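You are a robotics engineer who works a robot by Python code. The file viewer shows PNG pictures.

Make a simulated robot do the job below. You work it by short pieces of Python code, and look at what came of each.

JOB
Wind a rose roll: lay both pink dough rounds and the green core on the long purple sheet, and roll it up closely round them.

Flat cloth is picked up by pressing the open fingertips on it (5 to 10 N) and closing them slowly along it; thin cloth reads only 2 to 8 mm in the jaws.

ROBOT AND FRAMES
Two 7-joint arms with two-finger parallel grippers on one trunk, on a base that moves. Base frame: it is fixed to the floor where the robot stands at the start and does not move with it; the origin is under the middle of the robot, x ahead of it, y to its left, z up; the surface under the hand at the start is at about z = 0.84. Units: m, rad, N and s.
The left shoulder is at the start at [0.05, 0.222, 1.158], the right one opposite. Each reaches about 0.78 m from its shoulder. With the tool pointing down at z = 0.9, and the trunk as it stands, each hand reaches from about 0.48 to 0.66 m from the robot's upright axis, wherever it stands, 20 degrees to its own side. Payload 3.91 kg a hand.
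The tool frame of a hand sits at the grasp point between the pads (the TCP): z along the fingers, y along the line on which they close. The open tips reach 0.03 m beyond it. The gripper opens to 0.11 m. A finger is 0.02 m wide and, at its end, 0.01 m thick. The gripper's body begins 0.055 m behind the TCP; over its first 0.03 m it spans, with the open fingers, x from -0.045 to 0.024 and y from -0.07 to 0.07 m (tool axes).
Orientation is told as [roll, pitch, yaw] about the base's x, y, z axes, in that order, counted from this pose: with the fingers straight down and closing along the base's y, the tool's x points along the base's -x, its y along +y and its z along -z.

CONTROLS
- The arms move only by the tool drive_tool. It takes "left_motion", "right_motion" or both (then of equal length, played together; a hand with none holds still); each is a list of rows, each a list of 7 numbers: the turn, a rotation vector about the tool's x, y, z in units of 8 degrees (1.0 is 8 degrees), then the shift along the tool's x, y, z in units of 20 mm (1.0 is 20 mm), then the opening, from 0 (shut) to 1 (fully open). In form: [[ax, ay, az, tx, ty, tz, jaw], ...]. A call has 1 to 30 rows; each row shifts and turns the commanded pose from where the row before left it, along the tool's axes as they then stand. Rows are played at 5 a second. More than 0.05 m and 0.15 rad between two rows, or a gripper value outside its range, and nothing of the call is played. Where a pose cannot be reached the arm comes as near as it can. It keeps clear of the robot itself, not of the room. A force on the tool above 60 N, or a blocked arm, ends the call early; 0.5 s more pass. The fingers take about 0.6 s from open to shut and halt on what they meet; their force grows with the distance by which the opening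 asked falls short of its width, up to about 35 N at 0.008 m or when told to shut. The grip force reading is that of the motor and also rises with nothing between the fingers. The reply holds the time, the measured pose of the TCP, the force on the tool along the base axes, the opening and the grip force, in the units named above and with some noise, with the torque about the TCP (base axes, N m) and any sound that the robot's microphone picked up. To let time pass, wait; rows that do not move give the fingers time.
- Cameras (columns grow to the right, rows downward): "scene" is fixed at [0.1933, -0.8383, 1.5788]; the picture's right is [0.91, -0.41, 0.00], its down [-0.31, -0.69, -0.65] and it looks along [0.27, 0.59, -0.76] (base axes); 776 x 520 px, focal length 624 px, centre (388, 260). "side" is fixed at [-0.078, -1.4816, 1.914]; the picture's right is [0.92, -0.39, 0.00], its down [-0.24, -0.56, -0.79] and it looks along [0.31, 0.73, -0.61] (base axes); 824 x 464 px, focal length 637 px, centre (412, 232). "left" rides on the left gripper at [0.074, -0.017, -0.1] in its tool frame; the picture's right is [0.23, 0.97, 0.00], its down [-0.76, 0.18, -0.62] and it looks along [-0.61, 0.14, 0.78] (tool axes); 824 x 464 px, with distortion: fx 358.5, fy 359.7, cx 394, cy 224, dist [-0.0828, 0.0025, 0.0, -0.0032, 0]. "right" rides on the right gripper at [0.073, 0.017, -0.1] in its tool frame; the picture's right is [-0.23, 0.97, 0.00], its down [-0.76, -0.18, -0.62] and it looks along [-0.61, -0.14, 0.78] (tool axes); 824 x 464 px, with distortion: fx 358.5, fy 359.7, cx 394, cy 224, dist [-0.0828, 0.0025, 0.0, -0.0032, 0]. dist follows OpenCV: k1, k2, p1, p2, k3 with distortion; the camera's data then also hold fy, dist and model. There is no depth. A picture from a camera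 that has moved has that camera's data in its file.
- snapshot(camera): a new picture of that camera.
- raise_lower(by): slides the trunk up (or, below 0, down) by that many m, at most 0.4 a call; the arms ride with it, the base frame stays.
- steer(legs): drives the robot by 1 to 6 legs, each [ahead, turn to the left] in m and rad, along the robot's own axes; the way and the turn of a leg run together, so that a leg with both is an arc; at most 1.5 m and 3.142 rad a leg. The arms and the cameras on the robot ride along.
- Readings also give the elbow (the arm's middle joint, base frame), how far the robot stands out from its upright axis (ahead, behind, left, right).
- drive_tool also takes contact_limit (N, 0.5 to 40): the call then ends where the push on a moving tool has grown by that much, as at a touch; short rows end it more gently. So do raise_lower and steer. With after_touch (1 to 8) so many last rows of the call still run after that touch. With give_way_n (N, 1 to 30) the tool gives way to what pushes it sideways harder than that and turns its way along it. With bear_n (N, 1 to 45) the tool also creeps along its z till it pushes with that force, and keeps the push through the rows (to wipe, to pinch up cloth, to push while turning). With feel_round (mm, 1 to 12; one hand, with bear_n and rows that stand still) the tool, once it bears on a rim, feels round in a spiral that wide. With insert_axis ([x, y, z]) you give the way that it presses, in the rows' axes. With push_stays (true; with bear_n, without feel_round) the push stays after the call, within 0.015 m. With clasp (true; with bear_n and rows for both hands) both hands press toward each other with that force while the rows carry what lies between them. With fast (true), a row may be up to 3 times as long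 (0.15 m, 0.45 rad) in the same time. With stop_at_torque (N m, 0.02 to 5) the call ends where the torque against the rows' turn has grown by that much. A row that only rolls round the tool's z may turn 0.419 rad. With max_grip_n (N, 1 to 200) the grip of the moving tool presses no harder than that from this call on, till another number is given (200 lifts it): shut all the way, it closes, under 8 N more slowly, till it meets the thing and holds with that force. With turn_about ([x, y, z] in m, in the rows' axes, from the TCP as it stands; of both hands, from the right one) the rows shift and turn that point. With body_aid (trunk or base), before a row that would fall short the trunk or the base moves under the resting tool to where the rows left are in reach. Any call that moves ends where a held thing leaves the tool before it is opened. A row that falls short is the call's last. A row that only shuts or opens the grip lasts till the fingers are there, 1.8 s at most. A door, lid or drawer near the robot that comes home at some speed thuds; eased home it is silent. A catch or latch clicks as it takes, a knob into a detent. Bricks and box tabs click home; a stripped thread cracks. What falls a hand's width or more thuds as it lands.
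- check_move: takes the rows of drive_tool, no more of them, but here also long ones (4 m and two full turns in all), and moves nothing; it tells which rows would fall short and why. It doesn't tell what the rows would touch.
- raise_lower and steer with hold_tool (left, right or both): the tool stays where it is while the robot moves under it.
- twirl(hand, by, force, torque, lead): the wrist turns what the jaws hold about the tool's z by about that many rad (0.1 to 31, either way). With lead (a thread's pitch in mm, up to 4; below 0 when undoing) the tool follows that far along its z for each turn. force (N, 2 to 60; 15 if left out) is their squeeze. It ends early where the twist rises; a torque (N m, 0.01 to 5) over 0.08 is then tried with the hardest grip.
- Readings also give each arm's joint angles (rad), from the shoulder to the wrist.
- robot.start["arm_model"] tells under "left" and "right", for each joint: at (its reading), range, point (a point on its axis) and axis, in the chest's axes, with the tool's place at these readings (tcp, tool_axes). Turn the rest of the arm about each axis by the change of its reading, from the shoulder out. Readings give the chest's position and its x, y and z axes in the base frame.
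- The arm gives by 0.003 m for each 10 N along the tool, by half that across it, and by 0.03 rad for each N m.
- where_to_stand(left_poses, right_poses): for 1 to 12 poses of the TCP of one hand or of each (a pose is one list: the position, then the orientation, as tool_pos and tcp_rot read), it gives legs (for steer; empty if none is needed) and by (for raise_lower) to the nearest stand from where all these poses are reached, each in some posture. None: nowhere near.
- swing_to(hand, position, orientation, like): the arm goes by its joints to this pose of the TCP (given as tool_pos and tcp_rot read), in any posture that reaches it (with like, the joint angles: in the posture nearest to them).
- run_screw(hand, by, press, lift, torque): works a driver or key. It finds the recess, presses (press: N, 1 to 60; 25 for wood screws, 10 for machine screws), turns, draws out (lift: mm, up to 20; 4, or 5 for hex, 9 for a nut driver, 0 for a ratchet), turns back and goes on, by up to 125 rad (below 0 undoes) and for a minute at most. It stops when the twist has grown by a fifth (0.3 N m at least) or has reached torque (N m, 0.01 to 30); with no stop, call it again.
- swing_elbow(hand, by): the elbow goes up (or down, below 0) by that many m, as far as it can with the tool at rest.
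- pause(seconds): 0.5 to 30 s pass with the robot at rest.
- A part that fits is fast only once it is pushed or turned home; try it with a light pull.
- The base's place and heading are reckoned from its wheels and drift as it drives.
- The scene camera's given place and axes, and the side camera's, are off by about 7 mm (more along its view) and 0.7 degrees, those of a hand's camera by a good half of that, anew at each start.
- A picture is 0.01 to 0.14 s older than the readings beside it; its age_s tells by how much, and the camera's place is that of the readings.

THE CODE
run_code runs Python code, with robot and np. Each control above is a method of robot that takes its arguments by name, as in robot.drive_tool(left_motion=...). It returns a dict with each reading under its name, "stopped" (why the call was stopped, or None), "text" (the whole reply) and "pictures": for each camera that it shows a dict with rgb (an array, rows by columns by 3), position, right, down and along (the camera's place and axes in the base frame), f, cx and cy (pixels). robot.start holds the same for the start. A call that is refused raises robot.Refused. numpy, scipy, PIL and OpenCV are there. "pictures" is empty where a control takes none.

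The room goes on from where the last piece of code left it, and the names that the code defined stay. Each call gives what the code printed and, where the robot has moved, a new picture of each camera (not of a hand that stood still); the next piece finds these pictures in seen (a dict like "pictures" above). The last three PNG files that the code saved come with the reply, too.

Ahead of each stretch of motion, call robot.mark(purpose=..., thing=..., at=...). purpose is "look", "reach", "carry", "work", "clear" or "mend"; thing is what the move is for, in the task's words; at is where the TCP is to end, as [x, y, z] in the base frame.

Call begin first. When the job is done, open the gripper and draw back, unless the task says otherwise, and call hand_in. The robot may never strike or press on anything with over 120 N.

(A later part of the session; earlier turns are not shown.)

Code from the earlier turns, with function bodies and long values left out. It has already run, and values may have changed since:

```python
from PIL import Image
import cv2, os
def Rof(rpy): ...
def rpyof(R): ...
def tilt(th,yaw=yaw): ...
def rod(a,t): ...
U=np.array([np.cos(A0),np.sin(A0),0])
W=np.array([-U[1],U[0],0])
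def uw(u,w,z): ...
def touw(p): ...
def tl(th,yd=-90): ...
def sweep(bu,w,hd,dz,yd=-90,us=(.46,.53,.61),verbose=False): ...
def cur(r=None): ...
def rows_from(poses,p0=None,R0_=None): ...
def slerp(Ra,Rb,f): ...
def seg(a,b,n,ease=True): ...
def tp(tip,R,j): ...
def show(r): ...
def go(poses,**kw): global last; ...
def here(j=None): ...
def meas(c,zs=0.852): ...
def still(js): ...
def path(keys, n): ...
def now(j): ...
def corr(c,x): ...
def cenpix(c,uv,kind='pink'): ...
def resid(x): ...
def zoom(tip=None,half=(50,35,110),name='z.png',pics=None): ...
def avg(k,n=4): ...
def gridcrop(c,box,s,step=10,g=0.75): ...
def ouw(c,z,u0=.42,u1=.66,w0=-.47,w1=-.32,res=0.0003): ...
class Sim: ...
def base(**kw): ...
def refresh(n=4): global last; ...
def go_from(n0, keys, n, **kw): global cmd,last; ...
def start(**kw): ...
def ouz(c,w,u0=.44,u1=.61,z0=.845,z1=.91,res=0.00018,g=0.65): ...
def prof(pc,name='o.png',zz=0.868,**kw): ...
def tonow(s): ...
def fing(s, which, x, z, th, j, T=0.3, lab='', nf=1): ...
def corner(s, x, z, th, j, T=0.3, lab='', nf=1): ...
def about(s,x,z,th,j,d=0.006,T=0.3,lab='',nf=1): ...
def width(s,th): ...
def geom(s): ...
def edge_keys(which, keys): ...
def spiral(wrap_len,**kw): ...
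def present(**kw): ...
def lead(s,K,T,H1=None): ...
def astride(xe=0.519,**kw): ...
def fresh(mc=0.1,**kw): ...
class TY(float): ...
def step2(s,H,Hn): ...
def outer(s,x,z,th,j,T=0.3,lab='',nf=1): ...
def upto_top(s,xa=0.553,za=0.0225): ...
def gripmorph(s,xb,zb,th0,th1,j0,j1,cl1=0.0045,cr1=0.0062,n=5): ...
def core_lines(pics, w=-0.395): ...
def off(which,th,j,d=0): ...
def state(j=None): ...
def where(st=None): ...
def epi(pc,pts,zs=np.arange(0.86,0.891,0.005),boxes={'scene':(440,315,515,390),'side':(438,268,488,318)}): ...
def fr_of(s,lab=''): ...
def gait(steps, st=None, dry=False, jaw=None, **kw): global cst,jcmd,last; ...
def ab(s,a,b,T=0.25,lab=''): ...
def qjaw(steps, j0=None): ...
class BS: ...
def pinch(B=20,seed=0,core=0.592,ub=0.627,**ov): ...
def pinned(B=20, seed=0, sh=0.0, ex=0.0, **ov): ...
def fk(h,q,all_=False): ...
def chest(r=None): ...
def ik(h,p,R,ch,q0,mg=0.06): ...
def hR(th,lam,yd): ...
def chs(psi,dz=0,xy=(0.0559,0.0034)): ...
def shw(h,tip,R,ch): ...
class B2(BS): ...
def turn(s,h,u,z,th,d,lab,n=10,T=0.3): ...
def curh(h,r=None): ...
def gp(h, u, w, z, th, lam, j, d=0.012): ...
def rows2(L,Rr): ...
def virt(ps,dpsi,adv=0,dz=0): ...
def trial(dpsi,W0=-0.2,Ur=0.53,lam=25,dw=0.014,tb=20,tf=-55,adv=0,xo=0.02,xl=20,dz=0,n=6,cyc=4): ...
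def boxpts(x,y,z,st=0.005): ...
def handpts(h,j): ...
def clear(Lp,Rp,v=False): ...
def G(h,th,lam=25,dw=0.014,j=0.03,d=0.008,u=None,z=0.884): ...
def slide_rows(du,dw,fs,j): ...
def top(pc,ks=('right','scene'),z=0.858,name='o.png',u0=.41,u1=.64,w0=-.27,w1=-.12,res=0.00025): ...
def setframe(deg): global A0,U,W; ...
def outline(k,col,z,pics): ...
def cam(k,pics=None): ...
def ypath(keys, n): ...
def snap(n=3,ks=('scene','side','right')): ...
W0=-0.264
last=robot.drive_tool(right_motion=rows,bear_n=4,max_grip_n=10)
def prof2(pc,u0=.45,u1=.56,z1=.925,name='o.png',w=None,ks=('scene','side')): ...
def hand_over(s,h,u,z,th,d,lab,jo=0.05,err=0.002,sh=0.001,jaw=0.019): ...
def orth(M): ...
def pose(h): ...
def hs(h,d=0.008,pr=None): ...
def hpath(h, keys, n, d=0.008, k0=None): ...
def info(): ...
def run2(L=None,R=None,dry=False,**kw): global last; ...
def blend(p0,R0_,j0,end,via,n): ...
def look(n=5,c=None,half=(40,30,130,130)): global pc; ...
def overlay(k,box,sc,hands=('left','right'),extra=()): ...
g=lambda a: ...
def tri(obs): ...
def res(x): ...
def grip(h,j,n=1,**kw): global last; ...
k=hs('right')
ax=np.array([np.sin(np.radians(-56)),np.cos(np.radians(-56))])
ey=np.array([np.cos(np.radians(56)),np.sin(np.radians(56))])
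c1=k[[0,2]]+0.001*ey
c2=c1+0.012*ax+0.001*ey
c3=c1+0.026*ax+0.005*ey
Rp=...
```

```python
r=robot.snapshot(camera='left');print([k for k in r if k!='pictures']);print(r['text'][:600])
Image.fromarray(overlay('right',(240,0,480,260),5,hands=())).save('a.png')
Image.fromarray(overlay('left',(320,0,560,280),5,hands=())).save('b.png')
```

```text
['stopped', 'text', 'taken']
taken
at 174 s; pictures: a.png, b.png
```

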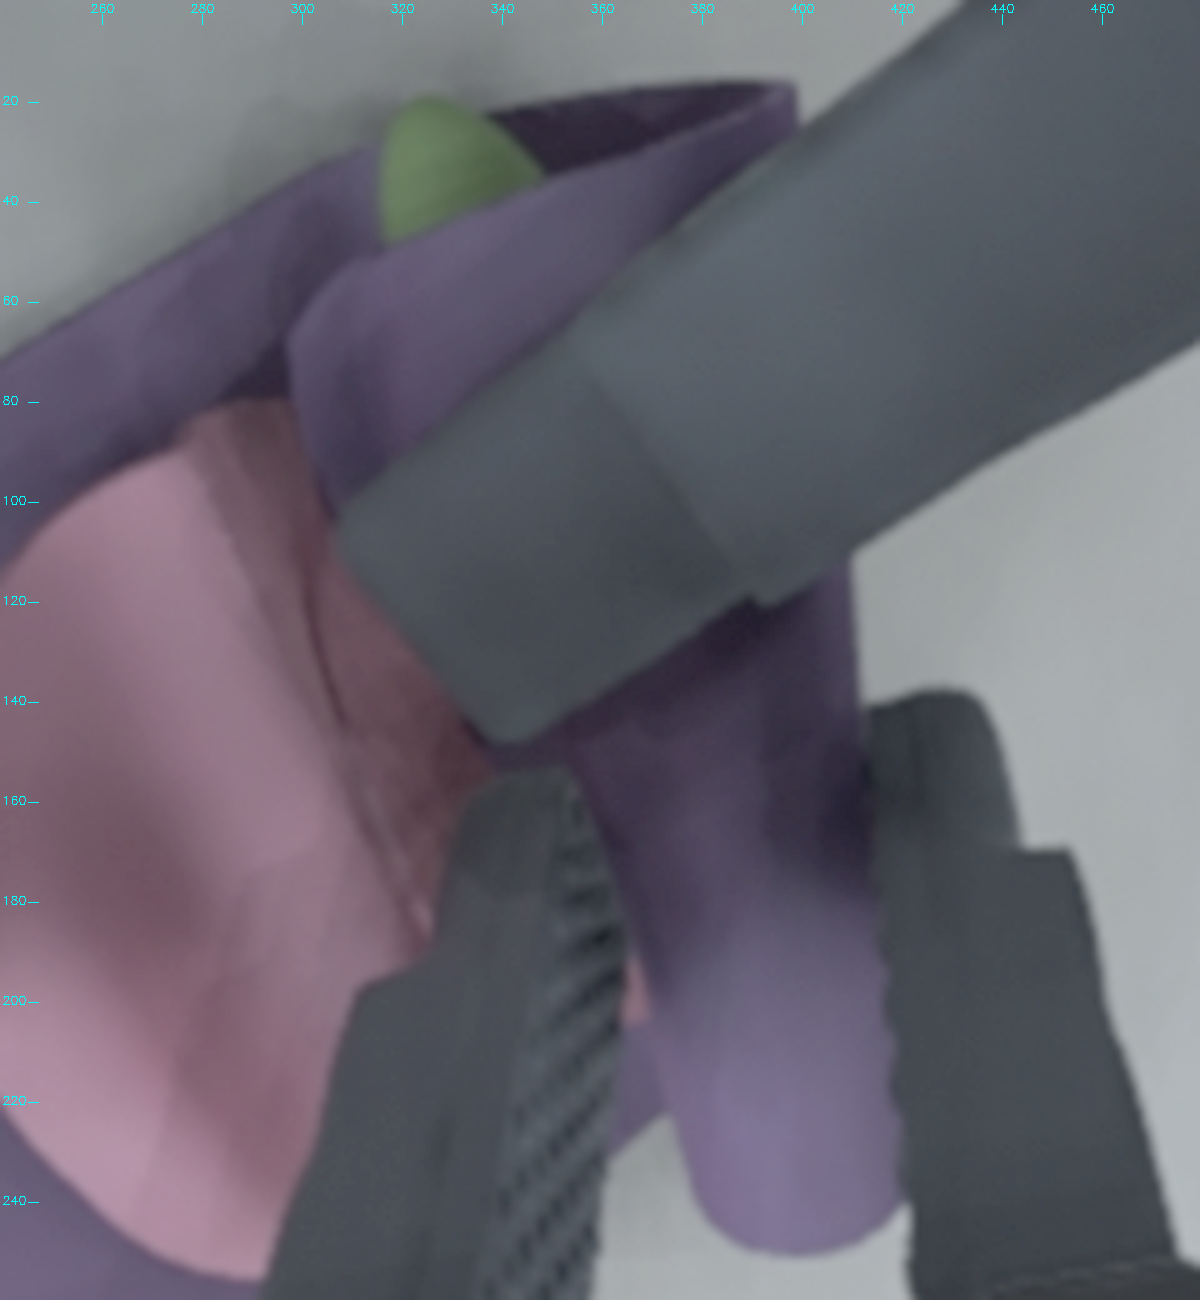

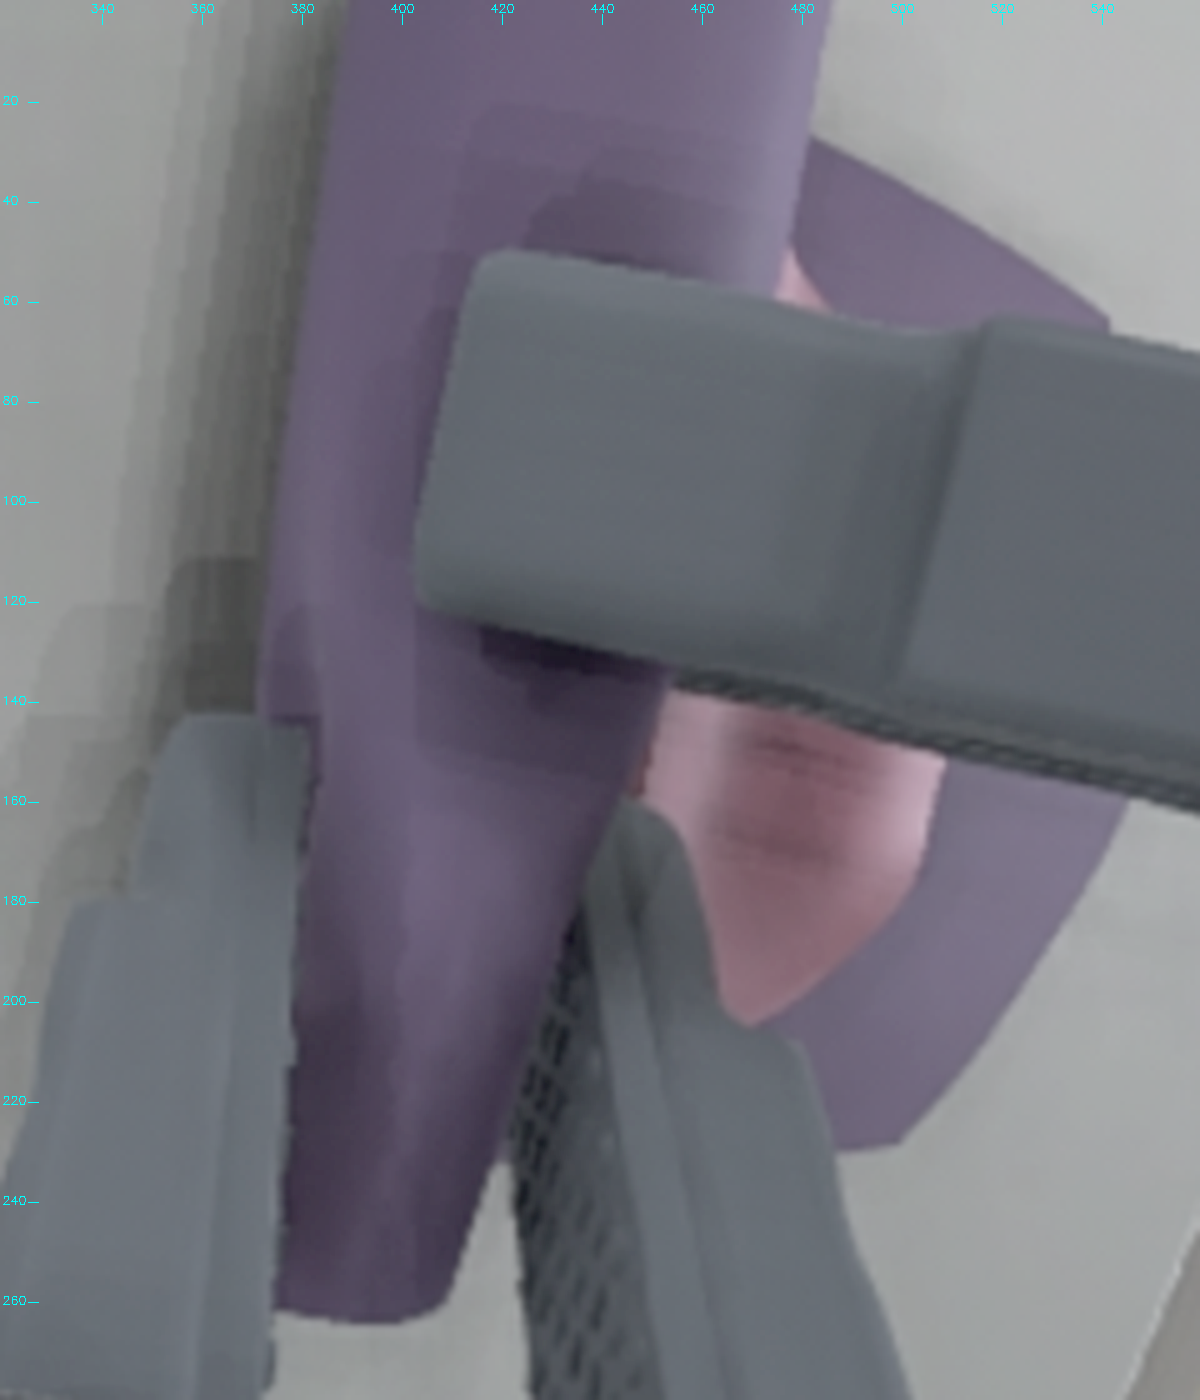

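```python
robot.mark(purpose='reach',thing='purple sheet',at=[float(x) for x in pose('left')[0]])
grip('left',0.0157,1,max_grip_n=1.5)
k=hs('right')
Rp=hpath('right',[(3,c2[0],k[1]-0.002,c2[1],-55,1,0.0245),(6,c3[0],k[1]-0.011,c3[1],-50,6,0.030)],6)
if last['left_width']>0.0150 and not last['stopped']:
    robot.mark(purpose='clear',thing='purple sheet',at=[float(x) for x in Rp[-1][0]])
    run2(R=Rp)
look(c=uw(0.51,W0+0.005,0.88))
```

```text
left tip [ 0.5112 -0.2437  0.8695] tilt 15.0 lean 24.8 yaw -0.1 j 0.0154 g 2.7 F [-0.09 -0.14  0.09] dread [-0.0003 -0.0004 -0.0006]
     {'B': [0.4951, 0.8738], 'b': [0.5038, 0.8715], 'a': [0.5187, 0.8675], 'A': [0.5273, 0.8652]} q [1.54, -0.06, -1.73, 0.88, -1.07, 1.14, -0.46]
right tip [ 0.5141 -0.274   0.8808] tilt -55.8 lean -0.1 yaw -0.2 j 0.0243 g 0.4 F [0.27 0.09 0.05] dread [ 0.      0.0005 -0.    ]
     {'B': [0.5023, 0.8633], 'b': [0.5073, 0.8707], 'a': [0.521, 0.8908], 'A': [0.526, 0.8983]} q [1.18, 1.01, -1.53, 2.19, -2.84, 1.0, -0.27]
t 174.3 None
left tip [ 0.5092 -0.2439  0.8709] tilt 15.0 lean 24.9 yaw -0.1 j 0.0157 g 1.9 F [-0.4  -0.02  0.5 ] dread [ 0.0009 -0.0009 -0.0021]
     {'B': [0.4929, 0.8753], 'b': [0.5016, 0.8729], 'a': [0.5168, 0.8688], 'A': [0.5255, 0.8665]} q [1.54, -0.06, -1.73, 0.89, -1.07, 1.14, -0.45]
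right tip [ 0.4981 -0.2842  0.8976] tilt -50.1 lean 6.0 yaw 0.2 j 0.0302 g 0.2 F [ 0.91 -0.26 -0.5 ] dread [-0.0007 -0.0005  0.0003]
     {'B': [0.4826, 0.8791], 'b': [0.4884, 0.886], 'a': [0.5078, 0.9092], 'A': [0.5135, 0.9161]} q [1.28, 1.14, -1.52, 2.21, -2.51, 0.88, -0.48]
t 175.9 None
at 176 s; pictures: scene, right, side, z.png, o.png
```

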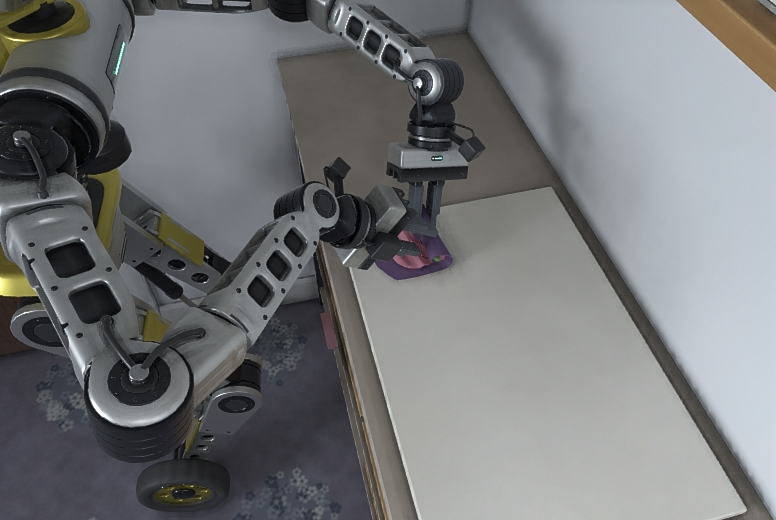

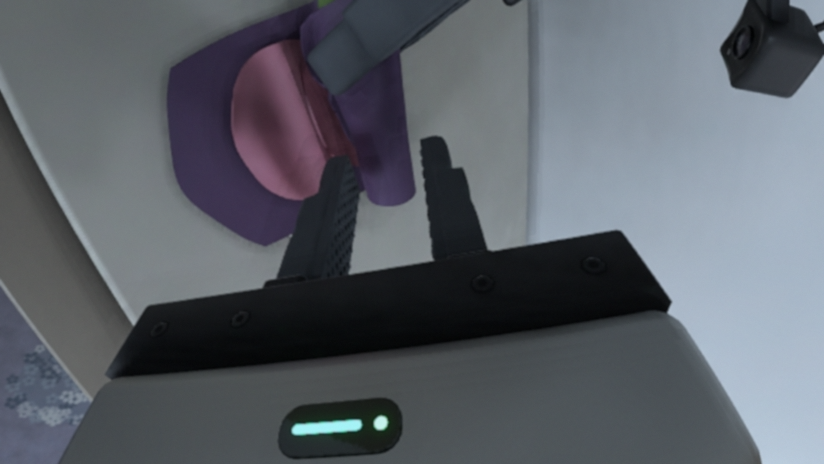

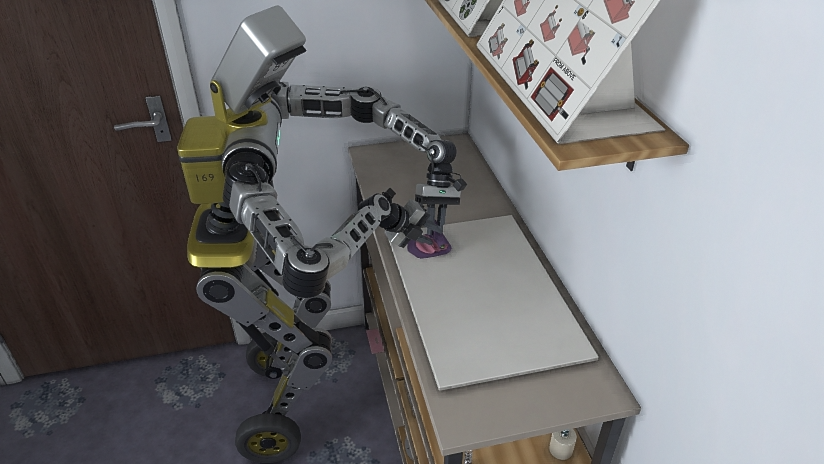

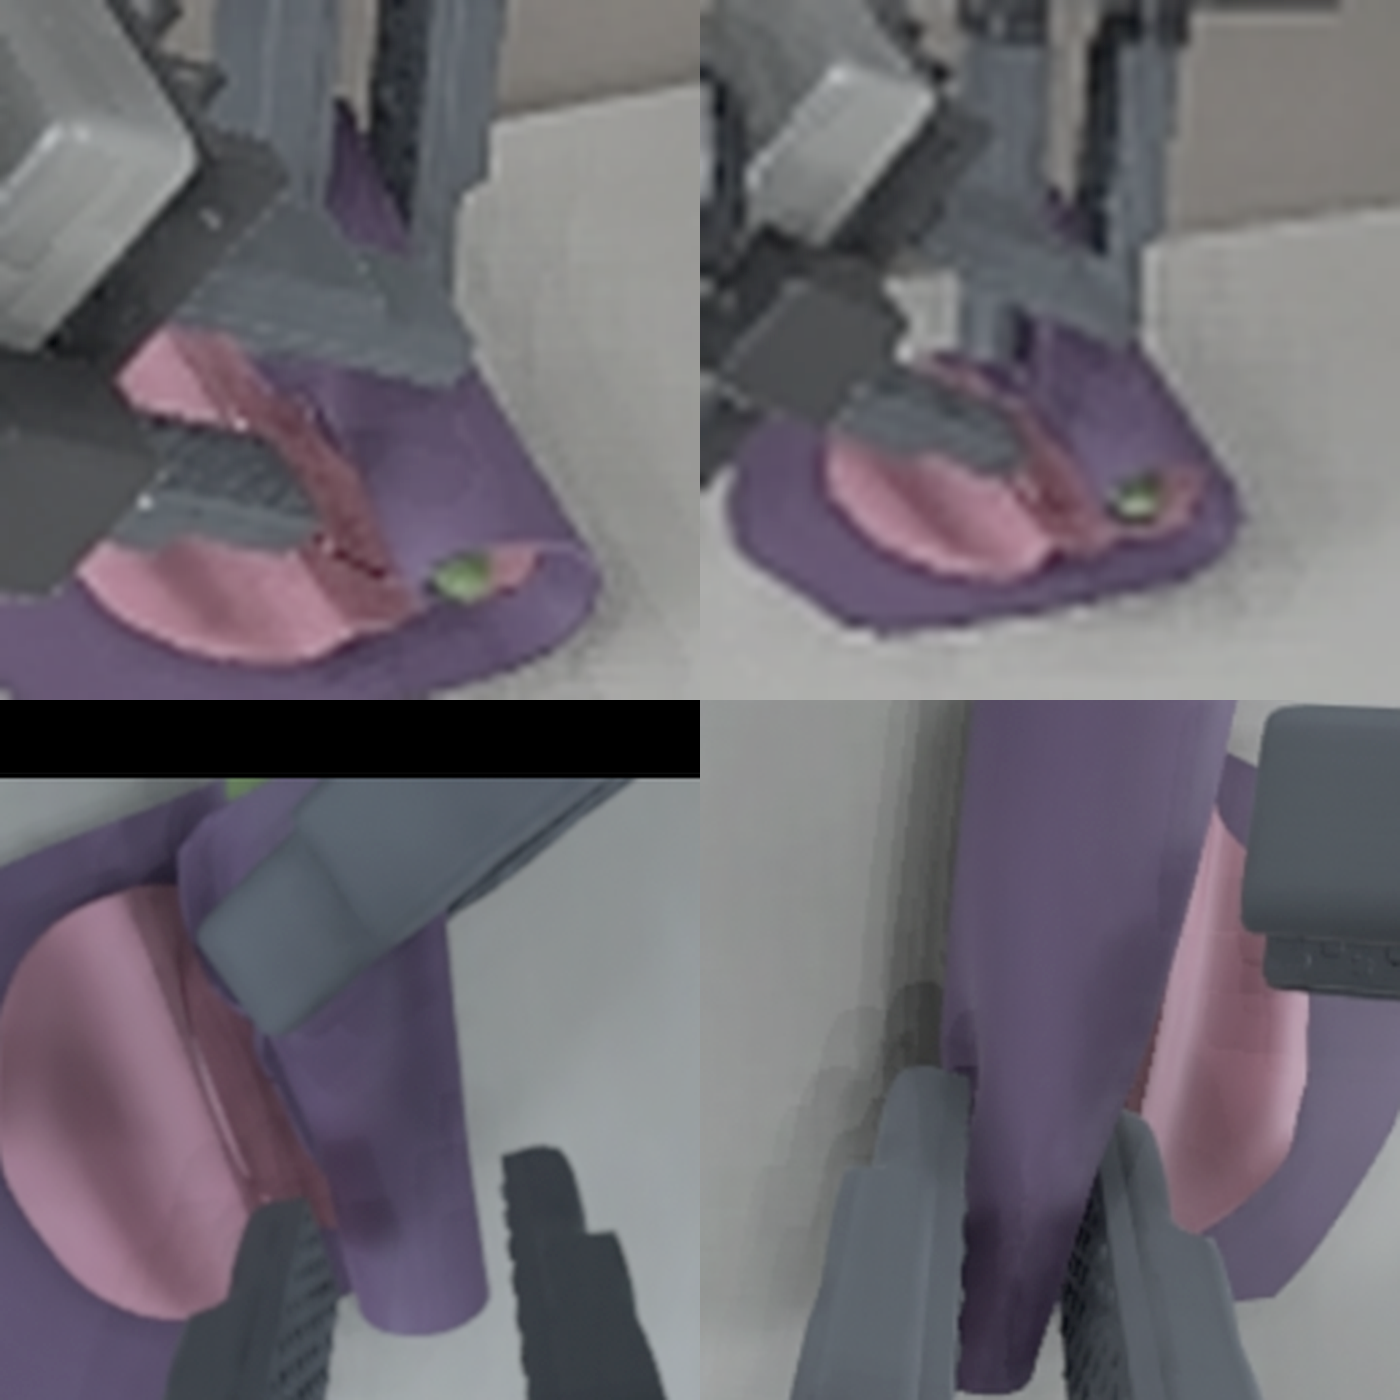

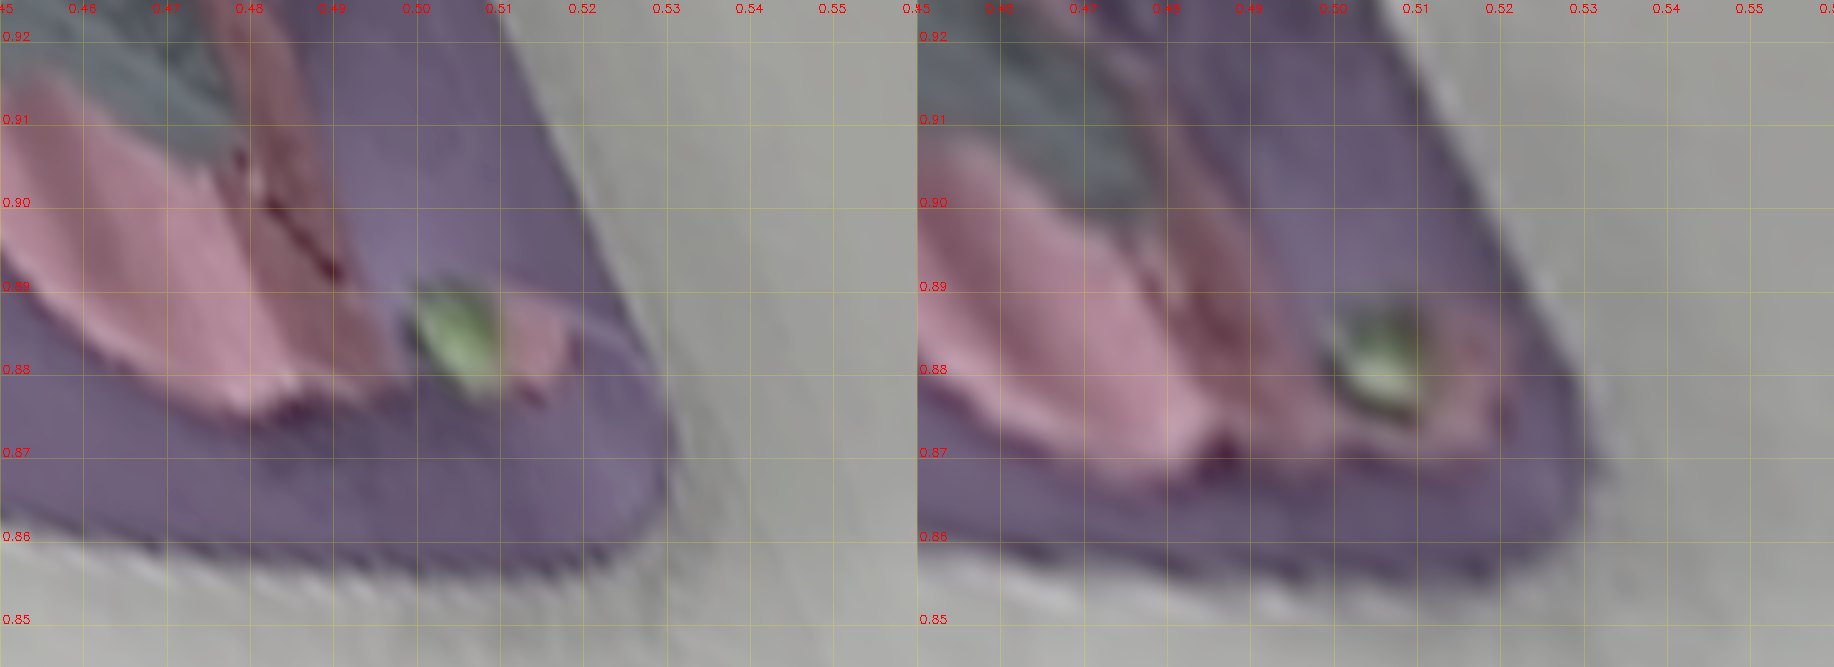

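```python
pc=snap(8,('scene','side','right','left'))
def zoom(k,box,sc,g=0.6,lo=0,hi=255):
    a=np.array(Image.fromarray(pc[k]['rgb']).crop(box).resize(((box[2]-box[0])*sc,(box[3]-box[1])*sc),Image.LANCZOS)).astype(float)
    a=(255*np.clip((a-lo)/(hi-lo),0,1)**g).astype(np.uint8);st=20 if sc<8 else 10
    for x in range((box[0]//st+1)*st,box[2],st): cv2.putText(a,str(x),((x-box[0])*sc-10,12),0,0.4,(0,255,255),1);cv2.line(a,((x-box[0])*sc+sc//2,14),((x-box[0])*sc+sc//2,24),(0,255,255),1)
    for y in range((box[1]//st+1)*st,box[3],st): cv2.putText(a,str(y),(2,(y-box[1])*sc+4),0,0.4,(0,255,255),1);cv2.line(a,(28,(y-box[1])*sc+sc//2),(38,(y-box[1])*sc+sc//2),(0,255,255),1)
    return a
Image.fromarray(zoom('right',(220,0,440,220),6,0.8,15,140)).save('a.png')
Image.fromarray(zoom('scene',(385,215,465,285),16,0.8,30,200)).save('b.png')
```

```text
at 176 s; pictures: a.png, b.png
```

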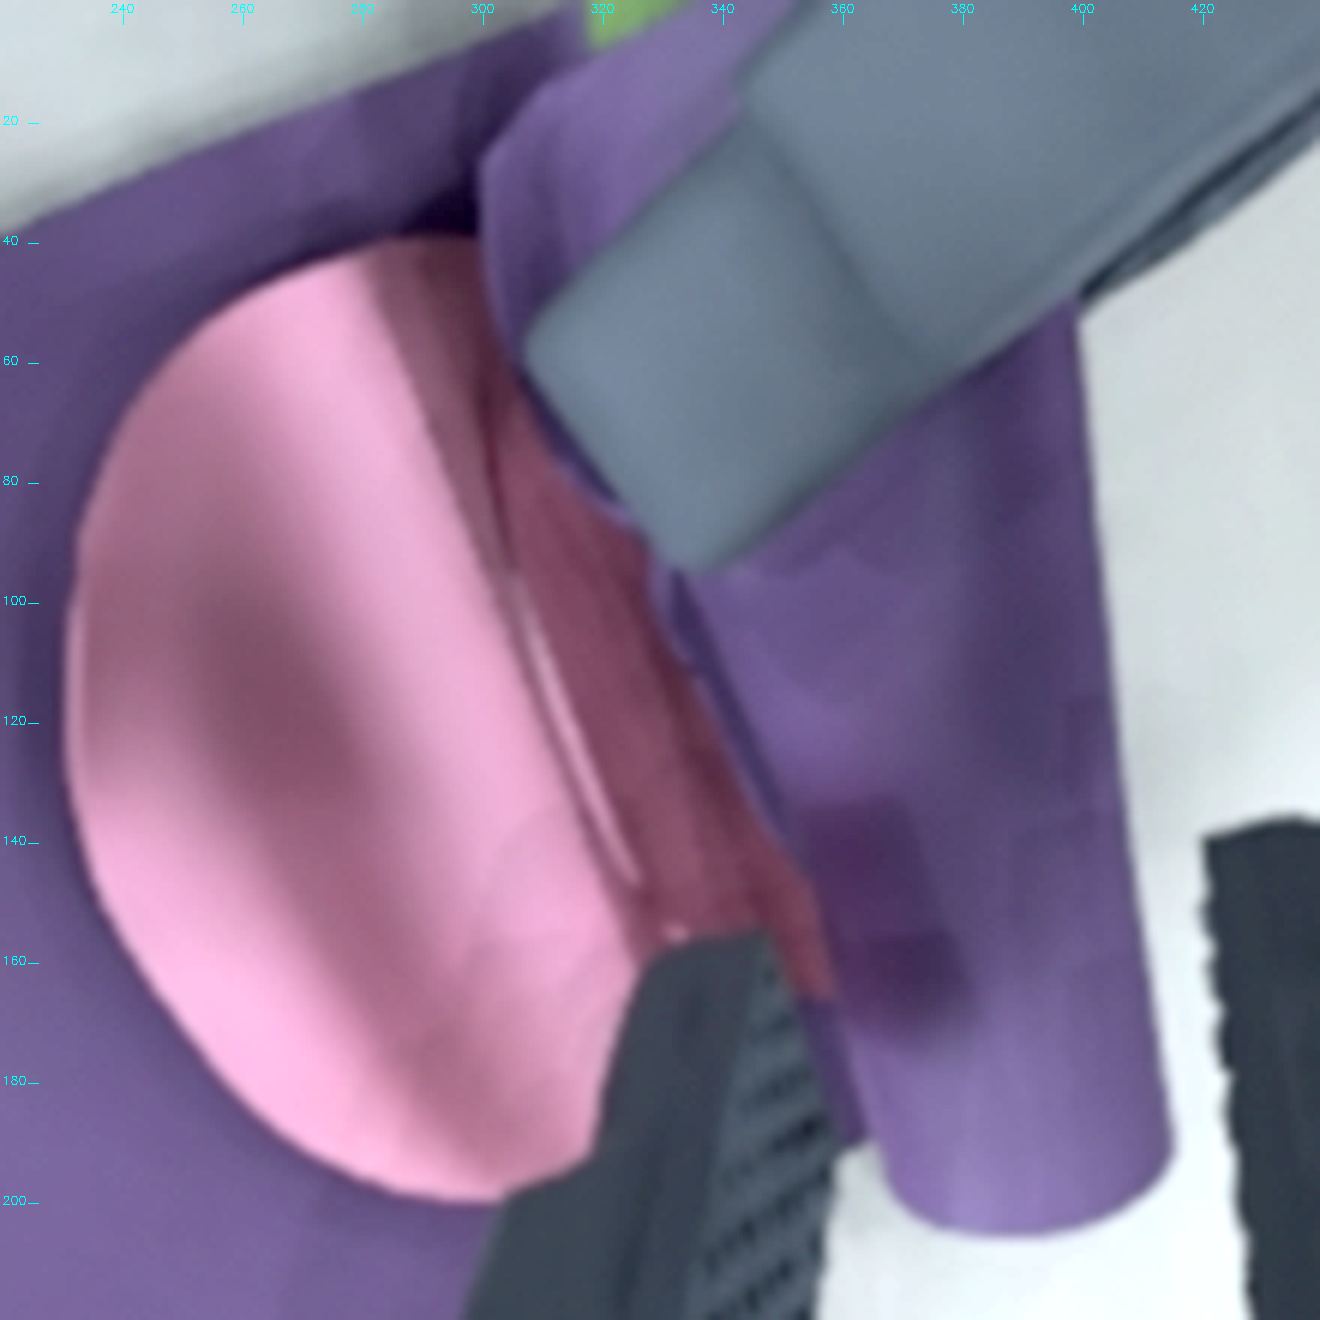

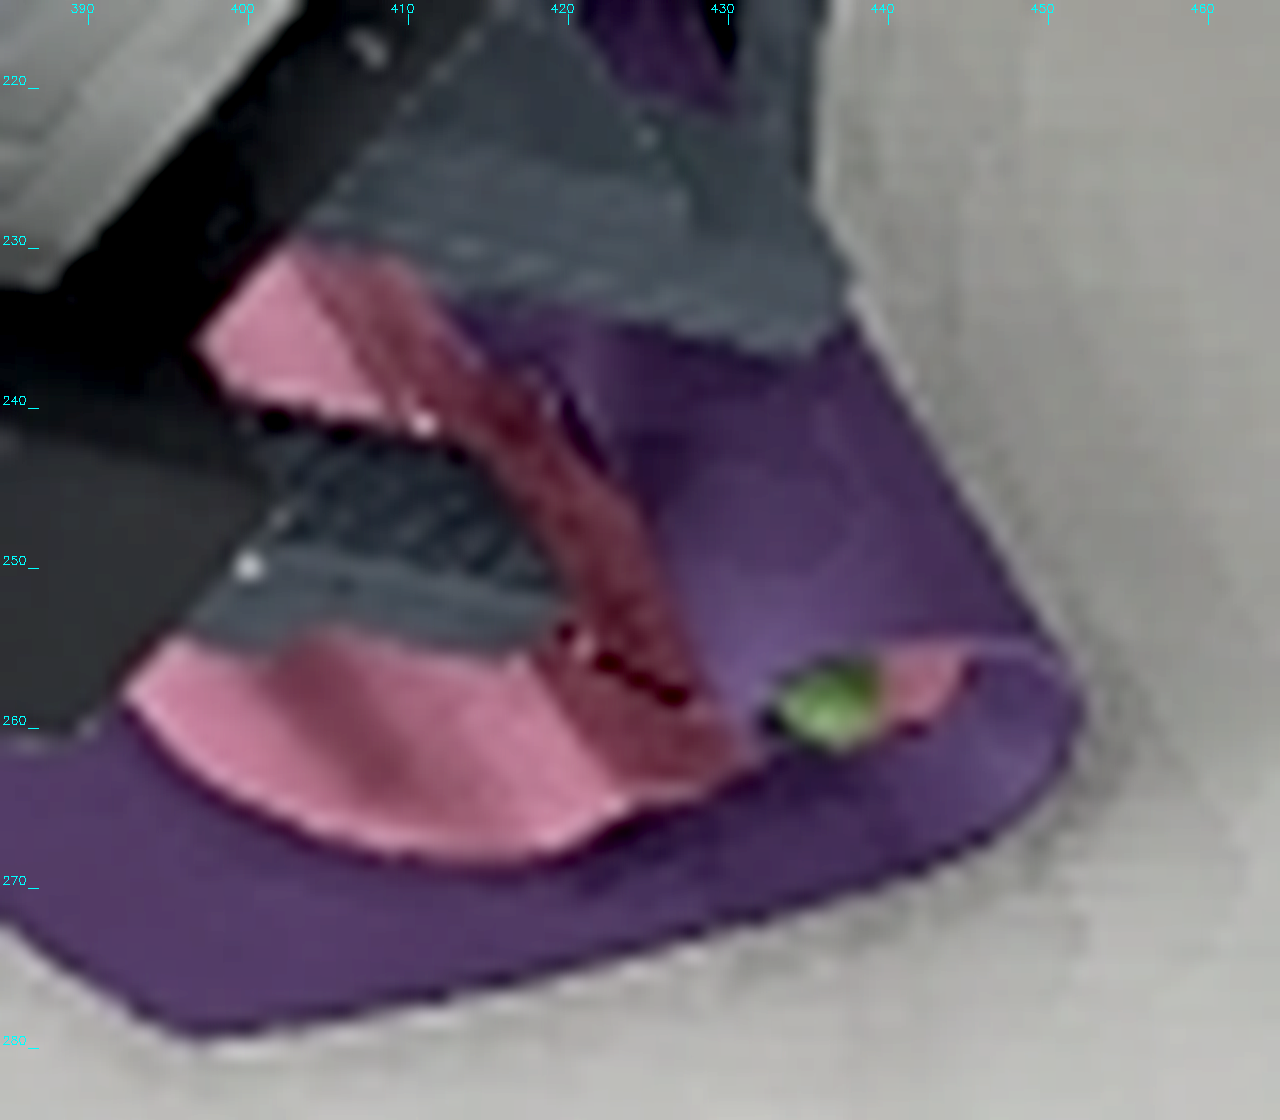

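```python
def rollgap(h,P,c,r):
    q=P[0]+handpts(h,P[2])['fingers']@P[1].T;u,w,z=q@U,q@W,q[:,2]
    dr=np.hypot(u-c[0],z-c[1])-r;dw=np.maximum(np.abs(w-W0)-0.051,0)
    return float(np.where(dw>0,np.hypot(np.maximum(dr,0),dw),dr).min())
kL=hs('left');kR=hs('right');print(kL.round(4),kR.round(4))
n=18
Lp=hpath('left',[(0.3,kL[0],kL[1],kL[2]+0.001,-2,25,None),(0.65,kL[0]+0.001,kL[1],kL[2]+0.005,-28,25,None),(1,kL[0]+0.002,kL[1],0.8865,-50,25,None)],n)
Rp=hpath('right',[(0.3,0.494,-0.316,0.922,-36,28,0.036),(0.65,0.507,-0.322,0.926,-8,36,0.05),(1,0.516,-0.312,0.912,17,28,0.05)],n)
print([round(rollgap('right',r,hs('left',0.008,l[:2])[[0,2]]+[0.001,-0.004],0.021),4) for l,r in zip(Lp,Rp)])
print([clear(l,r)[0][0][0] for l,r in zip(Lp,Rp)])
run2(Lp,Rp,dry=True)
```

```text
[ 0.5113 -0.2439  0.8786 15.0488 24.8962  0.0157] [  0.492   -0.2842   0.9027 -50.116    5.9844   0.03  ]
[0.0064, 0.0086, 0.0109, 0.0143, 0.0172, 0.0188, 0.0202, 0.0211, 0.0227, 0.0232, 0.0247, 0.0248, 0.0226, 0.0198, 0.0163, 0.0125, 0.0086, 0.0051]
[0.0326, 0.0418, 0.0463, 0.0437, 0.044, 0.048, 0.0343, 0.0294, 0.0284, 0.0321, 0.0365, 0.0408, 0.0523, 0.0635, 0.0626, 0.0588, 0.0551, 0.0516]
closest 8 [(0.0284, 'L camera', 'R camera'), (0.0621, 'L camera', 'R wrist')] end [(0.0516, 'L fingers', 'R fingers'), (0.0635, 'L camera', 'R body')] lowest body/finger L [0.8686 0.8629] R [0.9015 0.8823]
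largest step [np.float64(4.3), np.float64(5.6)] [np.float64(0.0013), np.float64(0.0119)]
every row is in reach
at 176 s; pictures: scene, side
```

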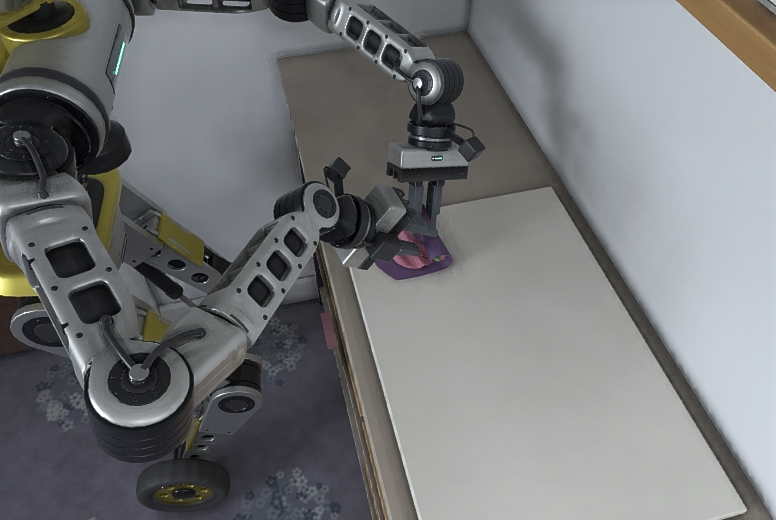

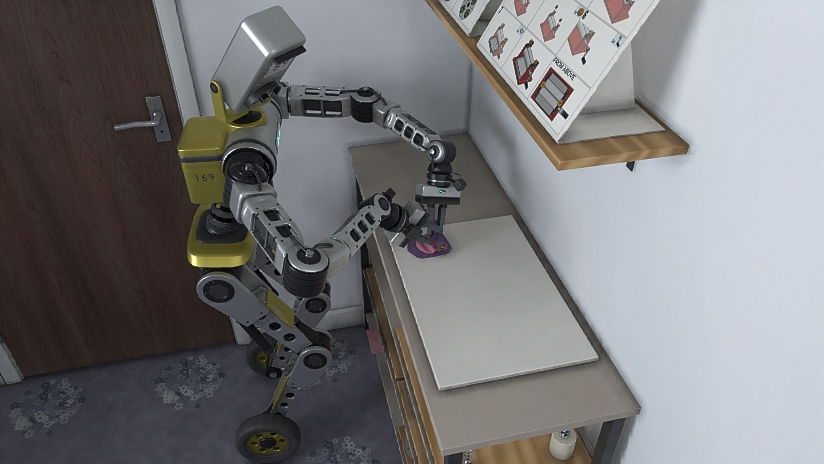

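```python
robot.mark(purpose='work',thing='purple sheet',at=[float(x) for x in Lp[-1][0]])
run2(Lp,Rp,contact_limit=7)
look(c=uw(0.51,W0,0.885))
```

```text
left tip [ 0.5196 -0.2433  0.8806] tilt -50.2 lean 25.0 yaw 0.1 j 0.0156 g 1.3 F [0.47 0.72 0.7 ] dread [ 0.0011 -0.0011 -0.0006]
     {'B': [0.5088, 0.8677], 'b': [0.5146, 0.8746], 'a': [0.5246, 0.8866], 'A': [0.5303, 0.8935]} q [1.84, -0.18, -2.19, 1.62, -2.45, 1.02, 0.8]
right tip [ 0.5129 -0.3114  0.9052] tilt 17.0 lean 28.3 yaw -0.1 j 0.05 g 0.0 F [-0.2  -0.11  0.4 ] dread [-0.0008 -0.0009 -0.0009]
     {'B': [0.4804, 0.9151], 'b': [0.489, 0.9125], 'a': [0.5368, 0.8979], 'A': [0.5454, 0.8952]} q [1.55, 0.53, -1.62, 0.83, -1.02, 1.75, -1.4]
t 180.8 None
at 181 s; pictures: scene, right, left, side, z.png, o.png
```

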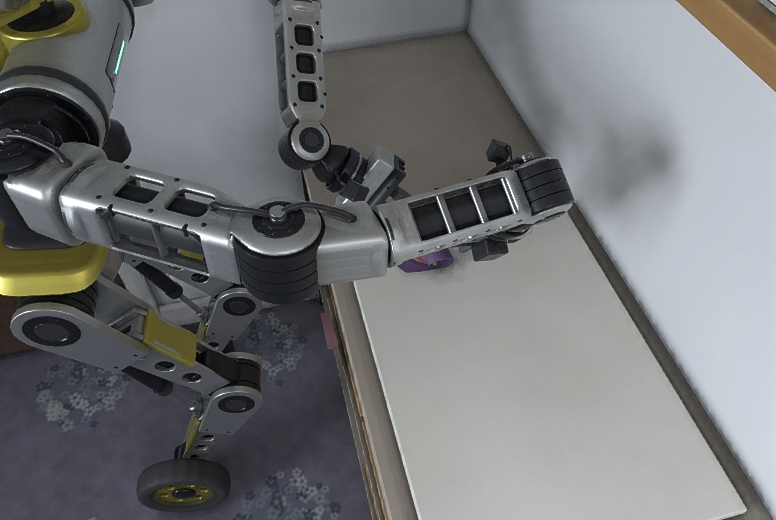

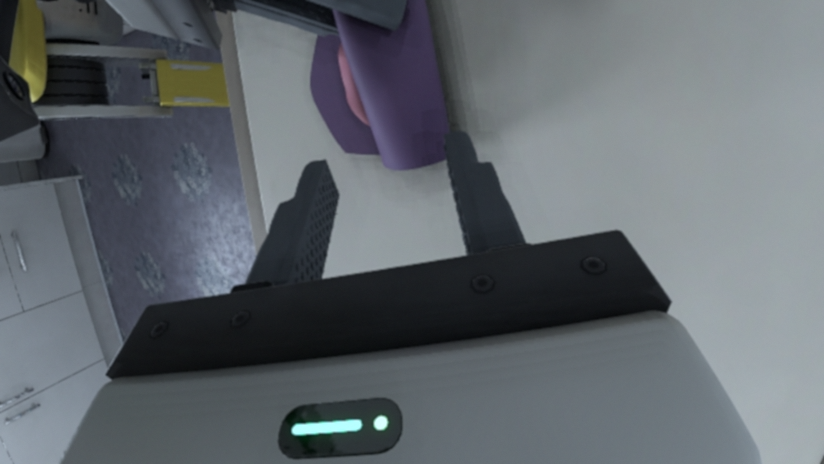

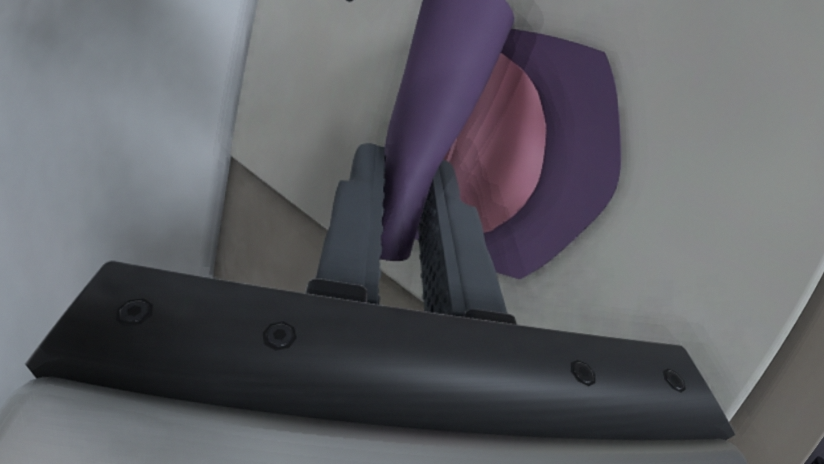

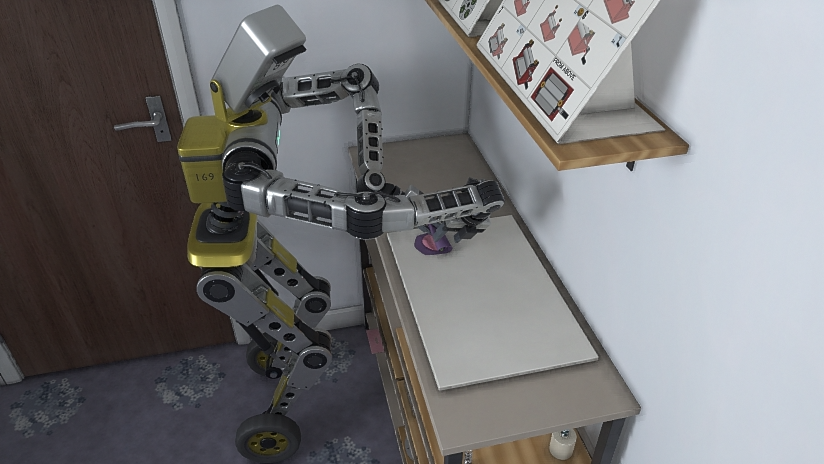

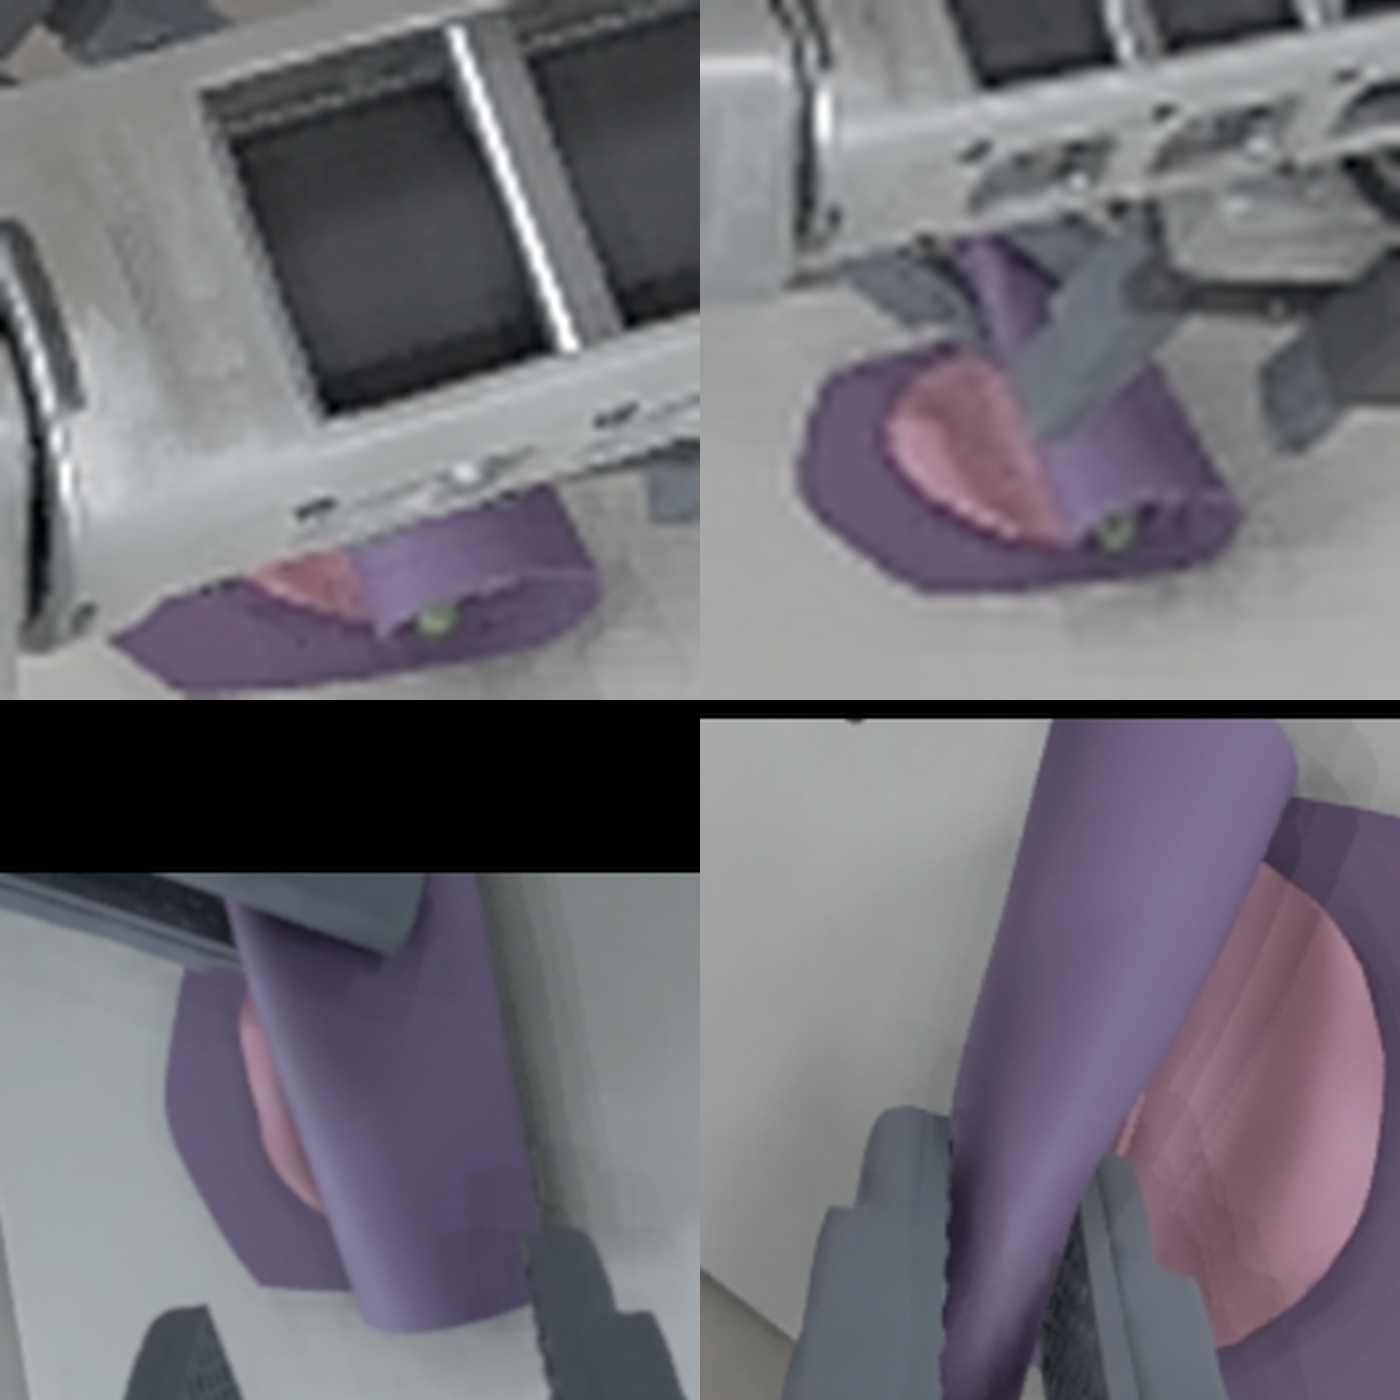

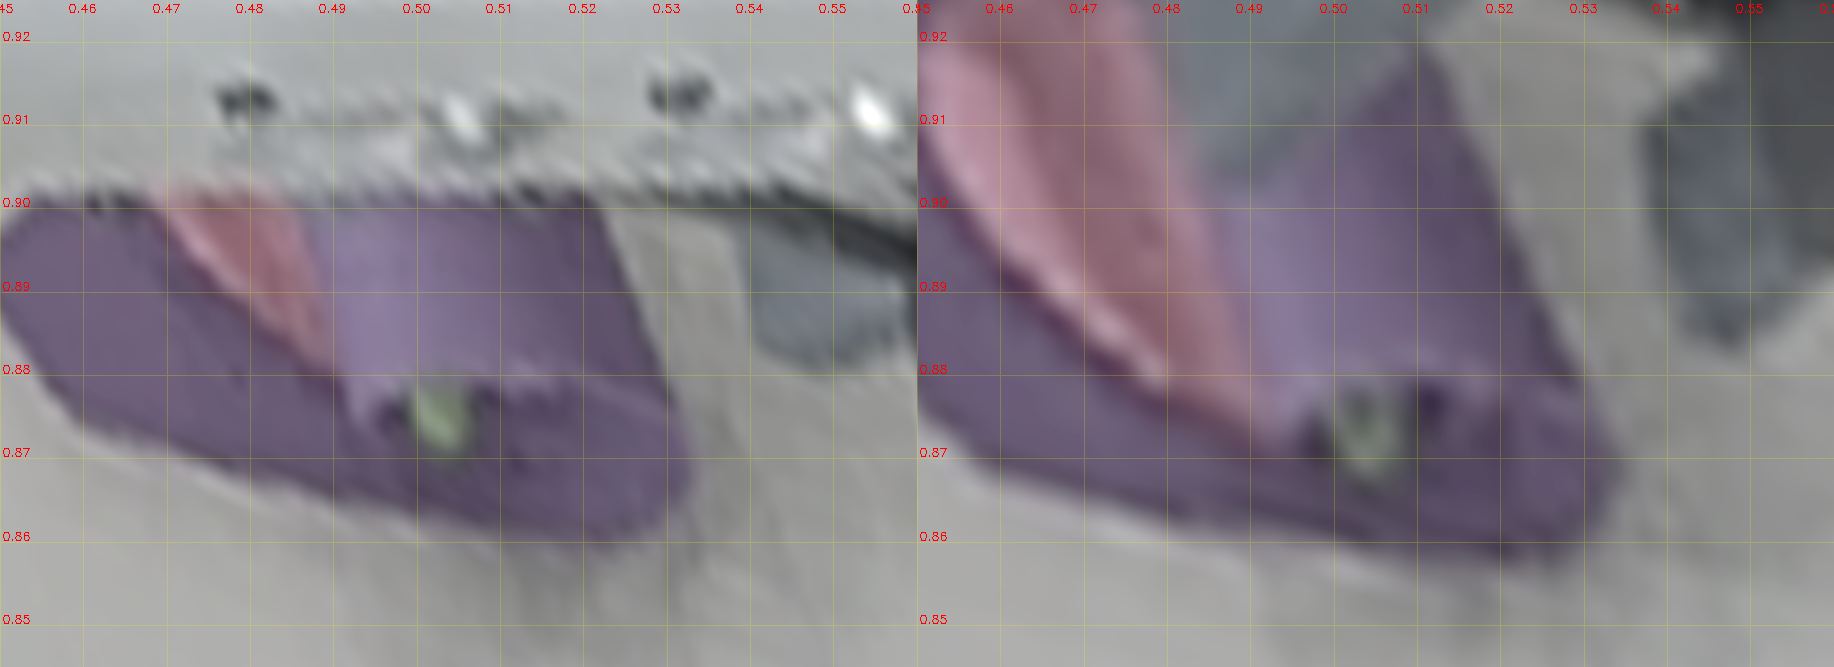

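```python
pc=snap(8,('scene','side','right','left'))
Image.fromarray(np.vstack([np.hstack([ouw(cam(k,pc),z,u0=.40,u1=.56,w0=-.34,w1=-.19,res=0.0002) for k in ks]) for ks,z in ((('left','right'),0.855),(('side','right'),0.875))])).save('o.png')
Image.fromarray(zoom('left',(340,0,640,290),4,0.8,15,160)).save('a.png')
Image.fromarray(zoom('side',(405,215,470,262),22,0.8,30,200)).save('b.png')
```

```text
at 181 s; pictures: o.png, a.png, b.png
```

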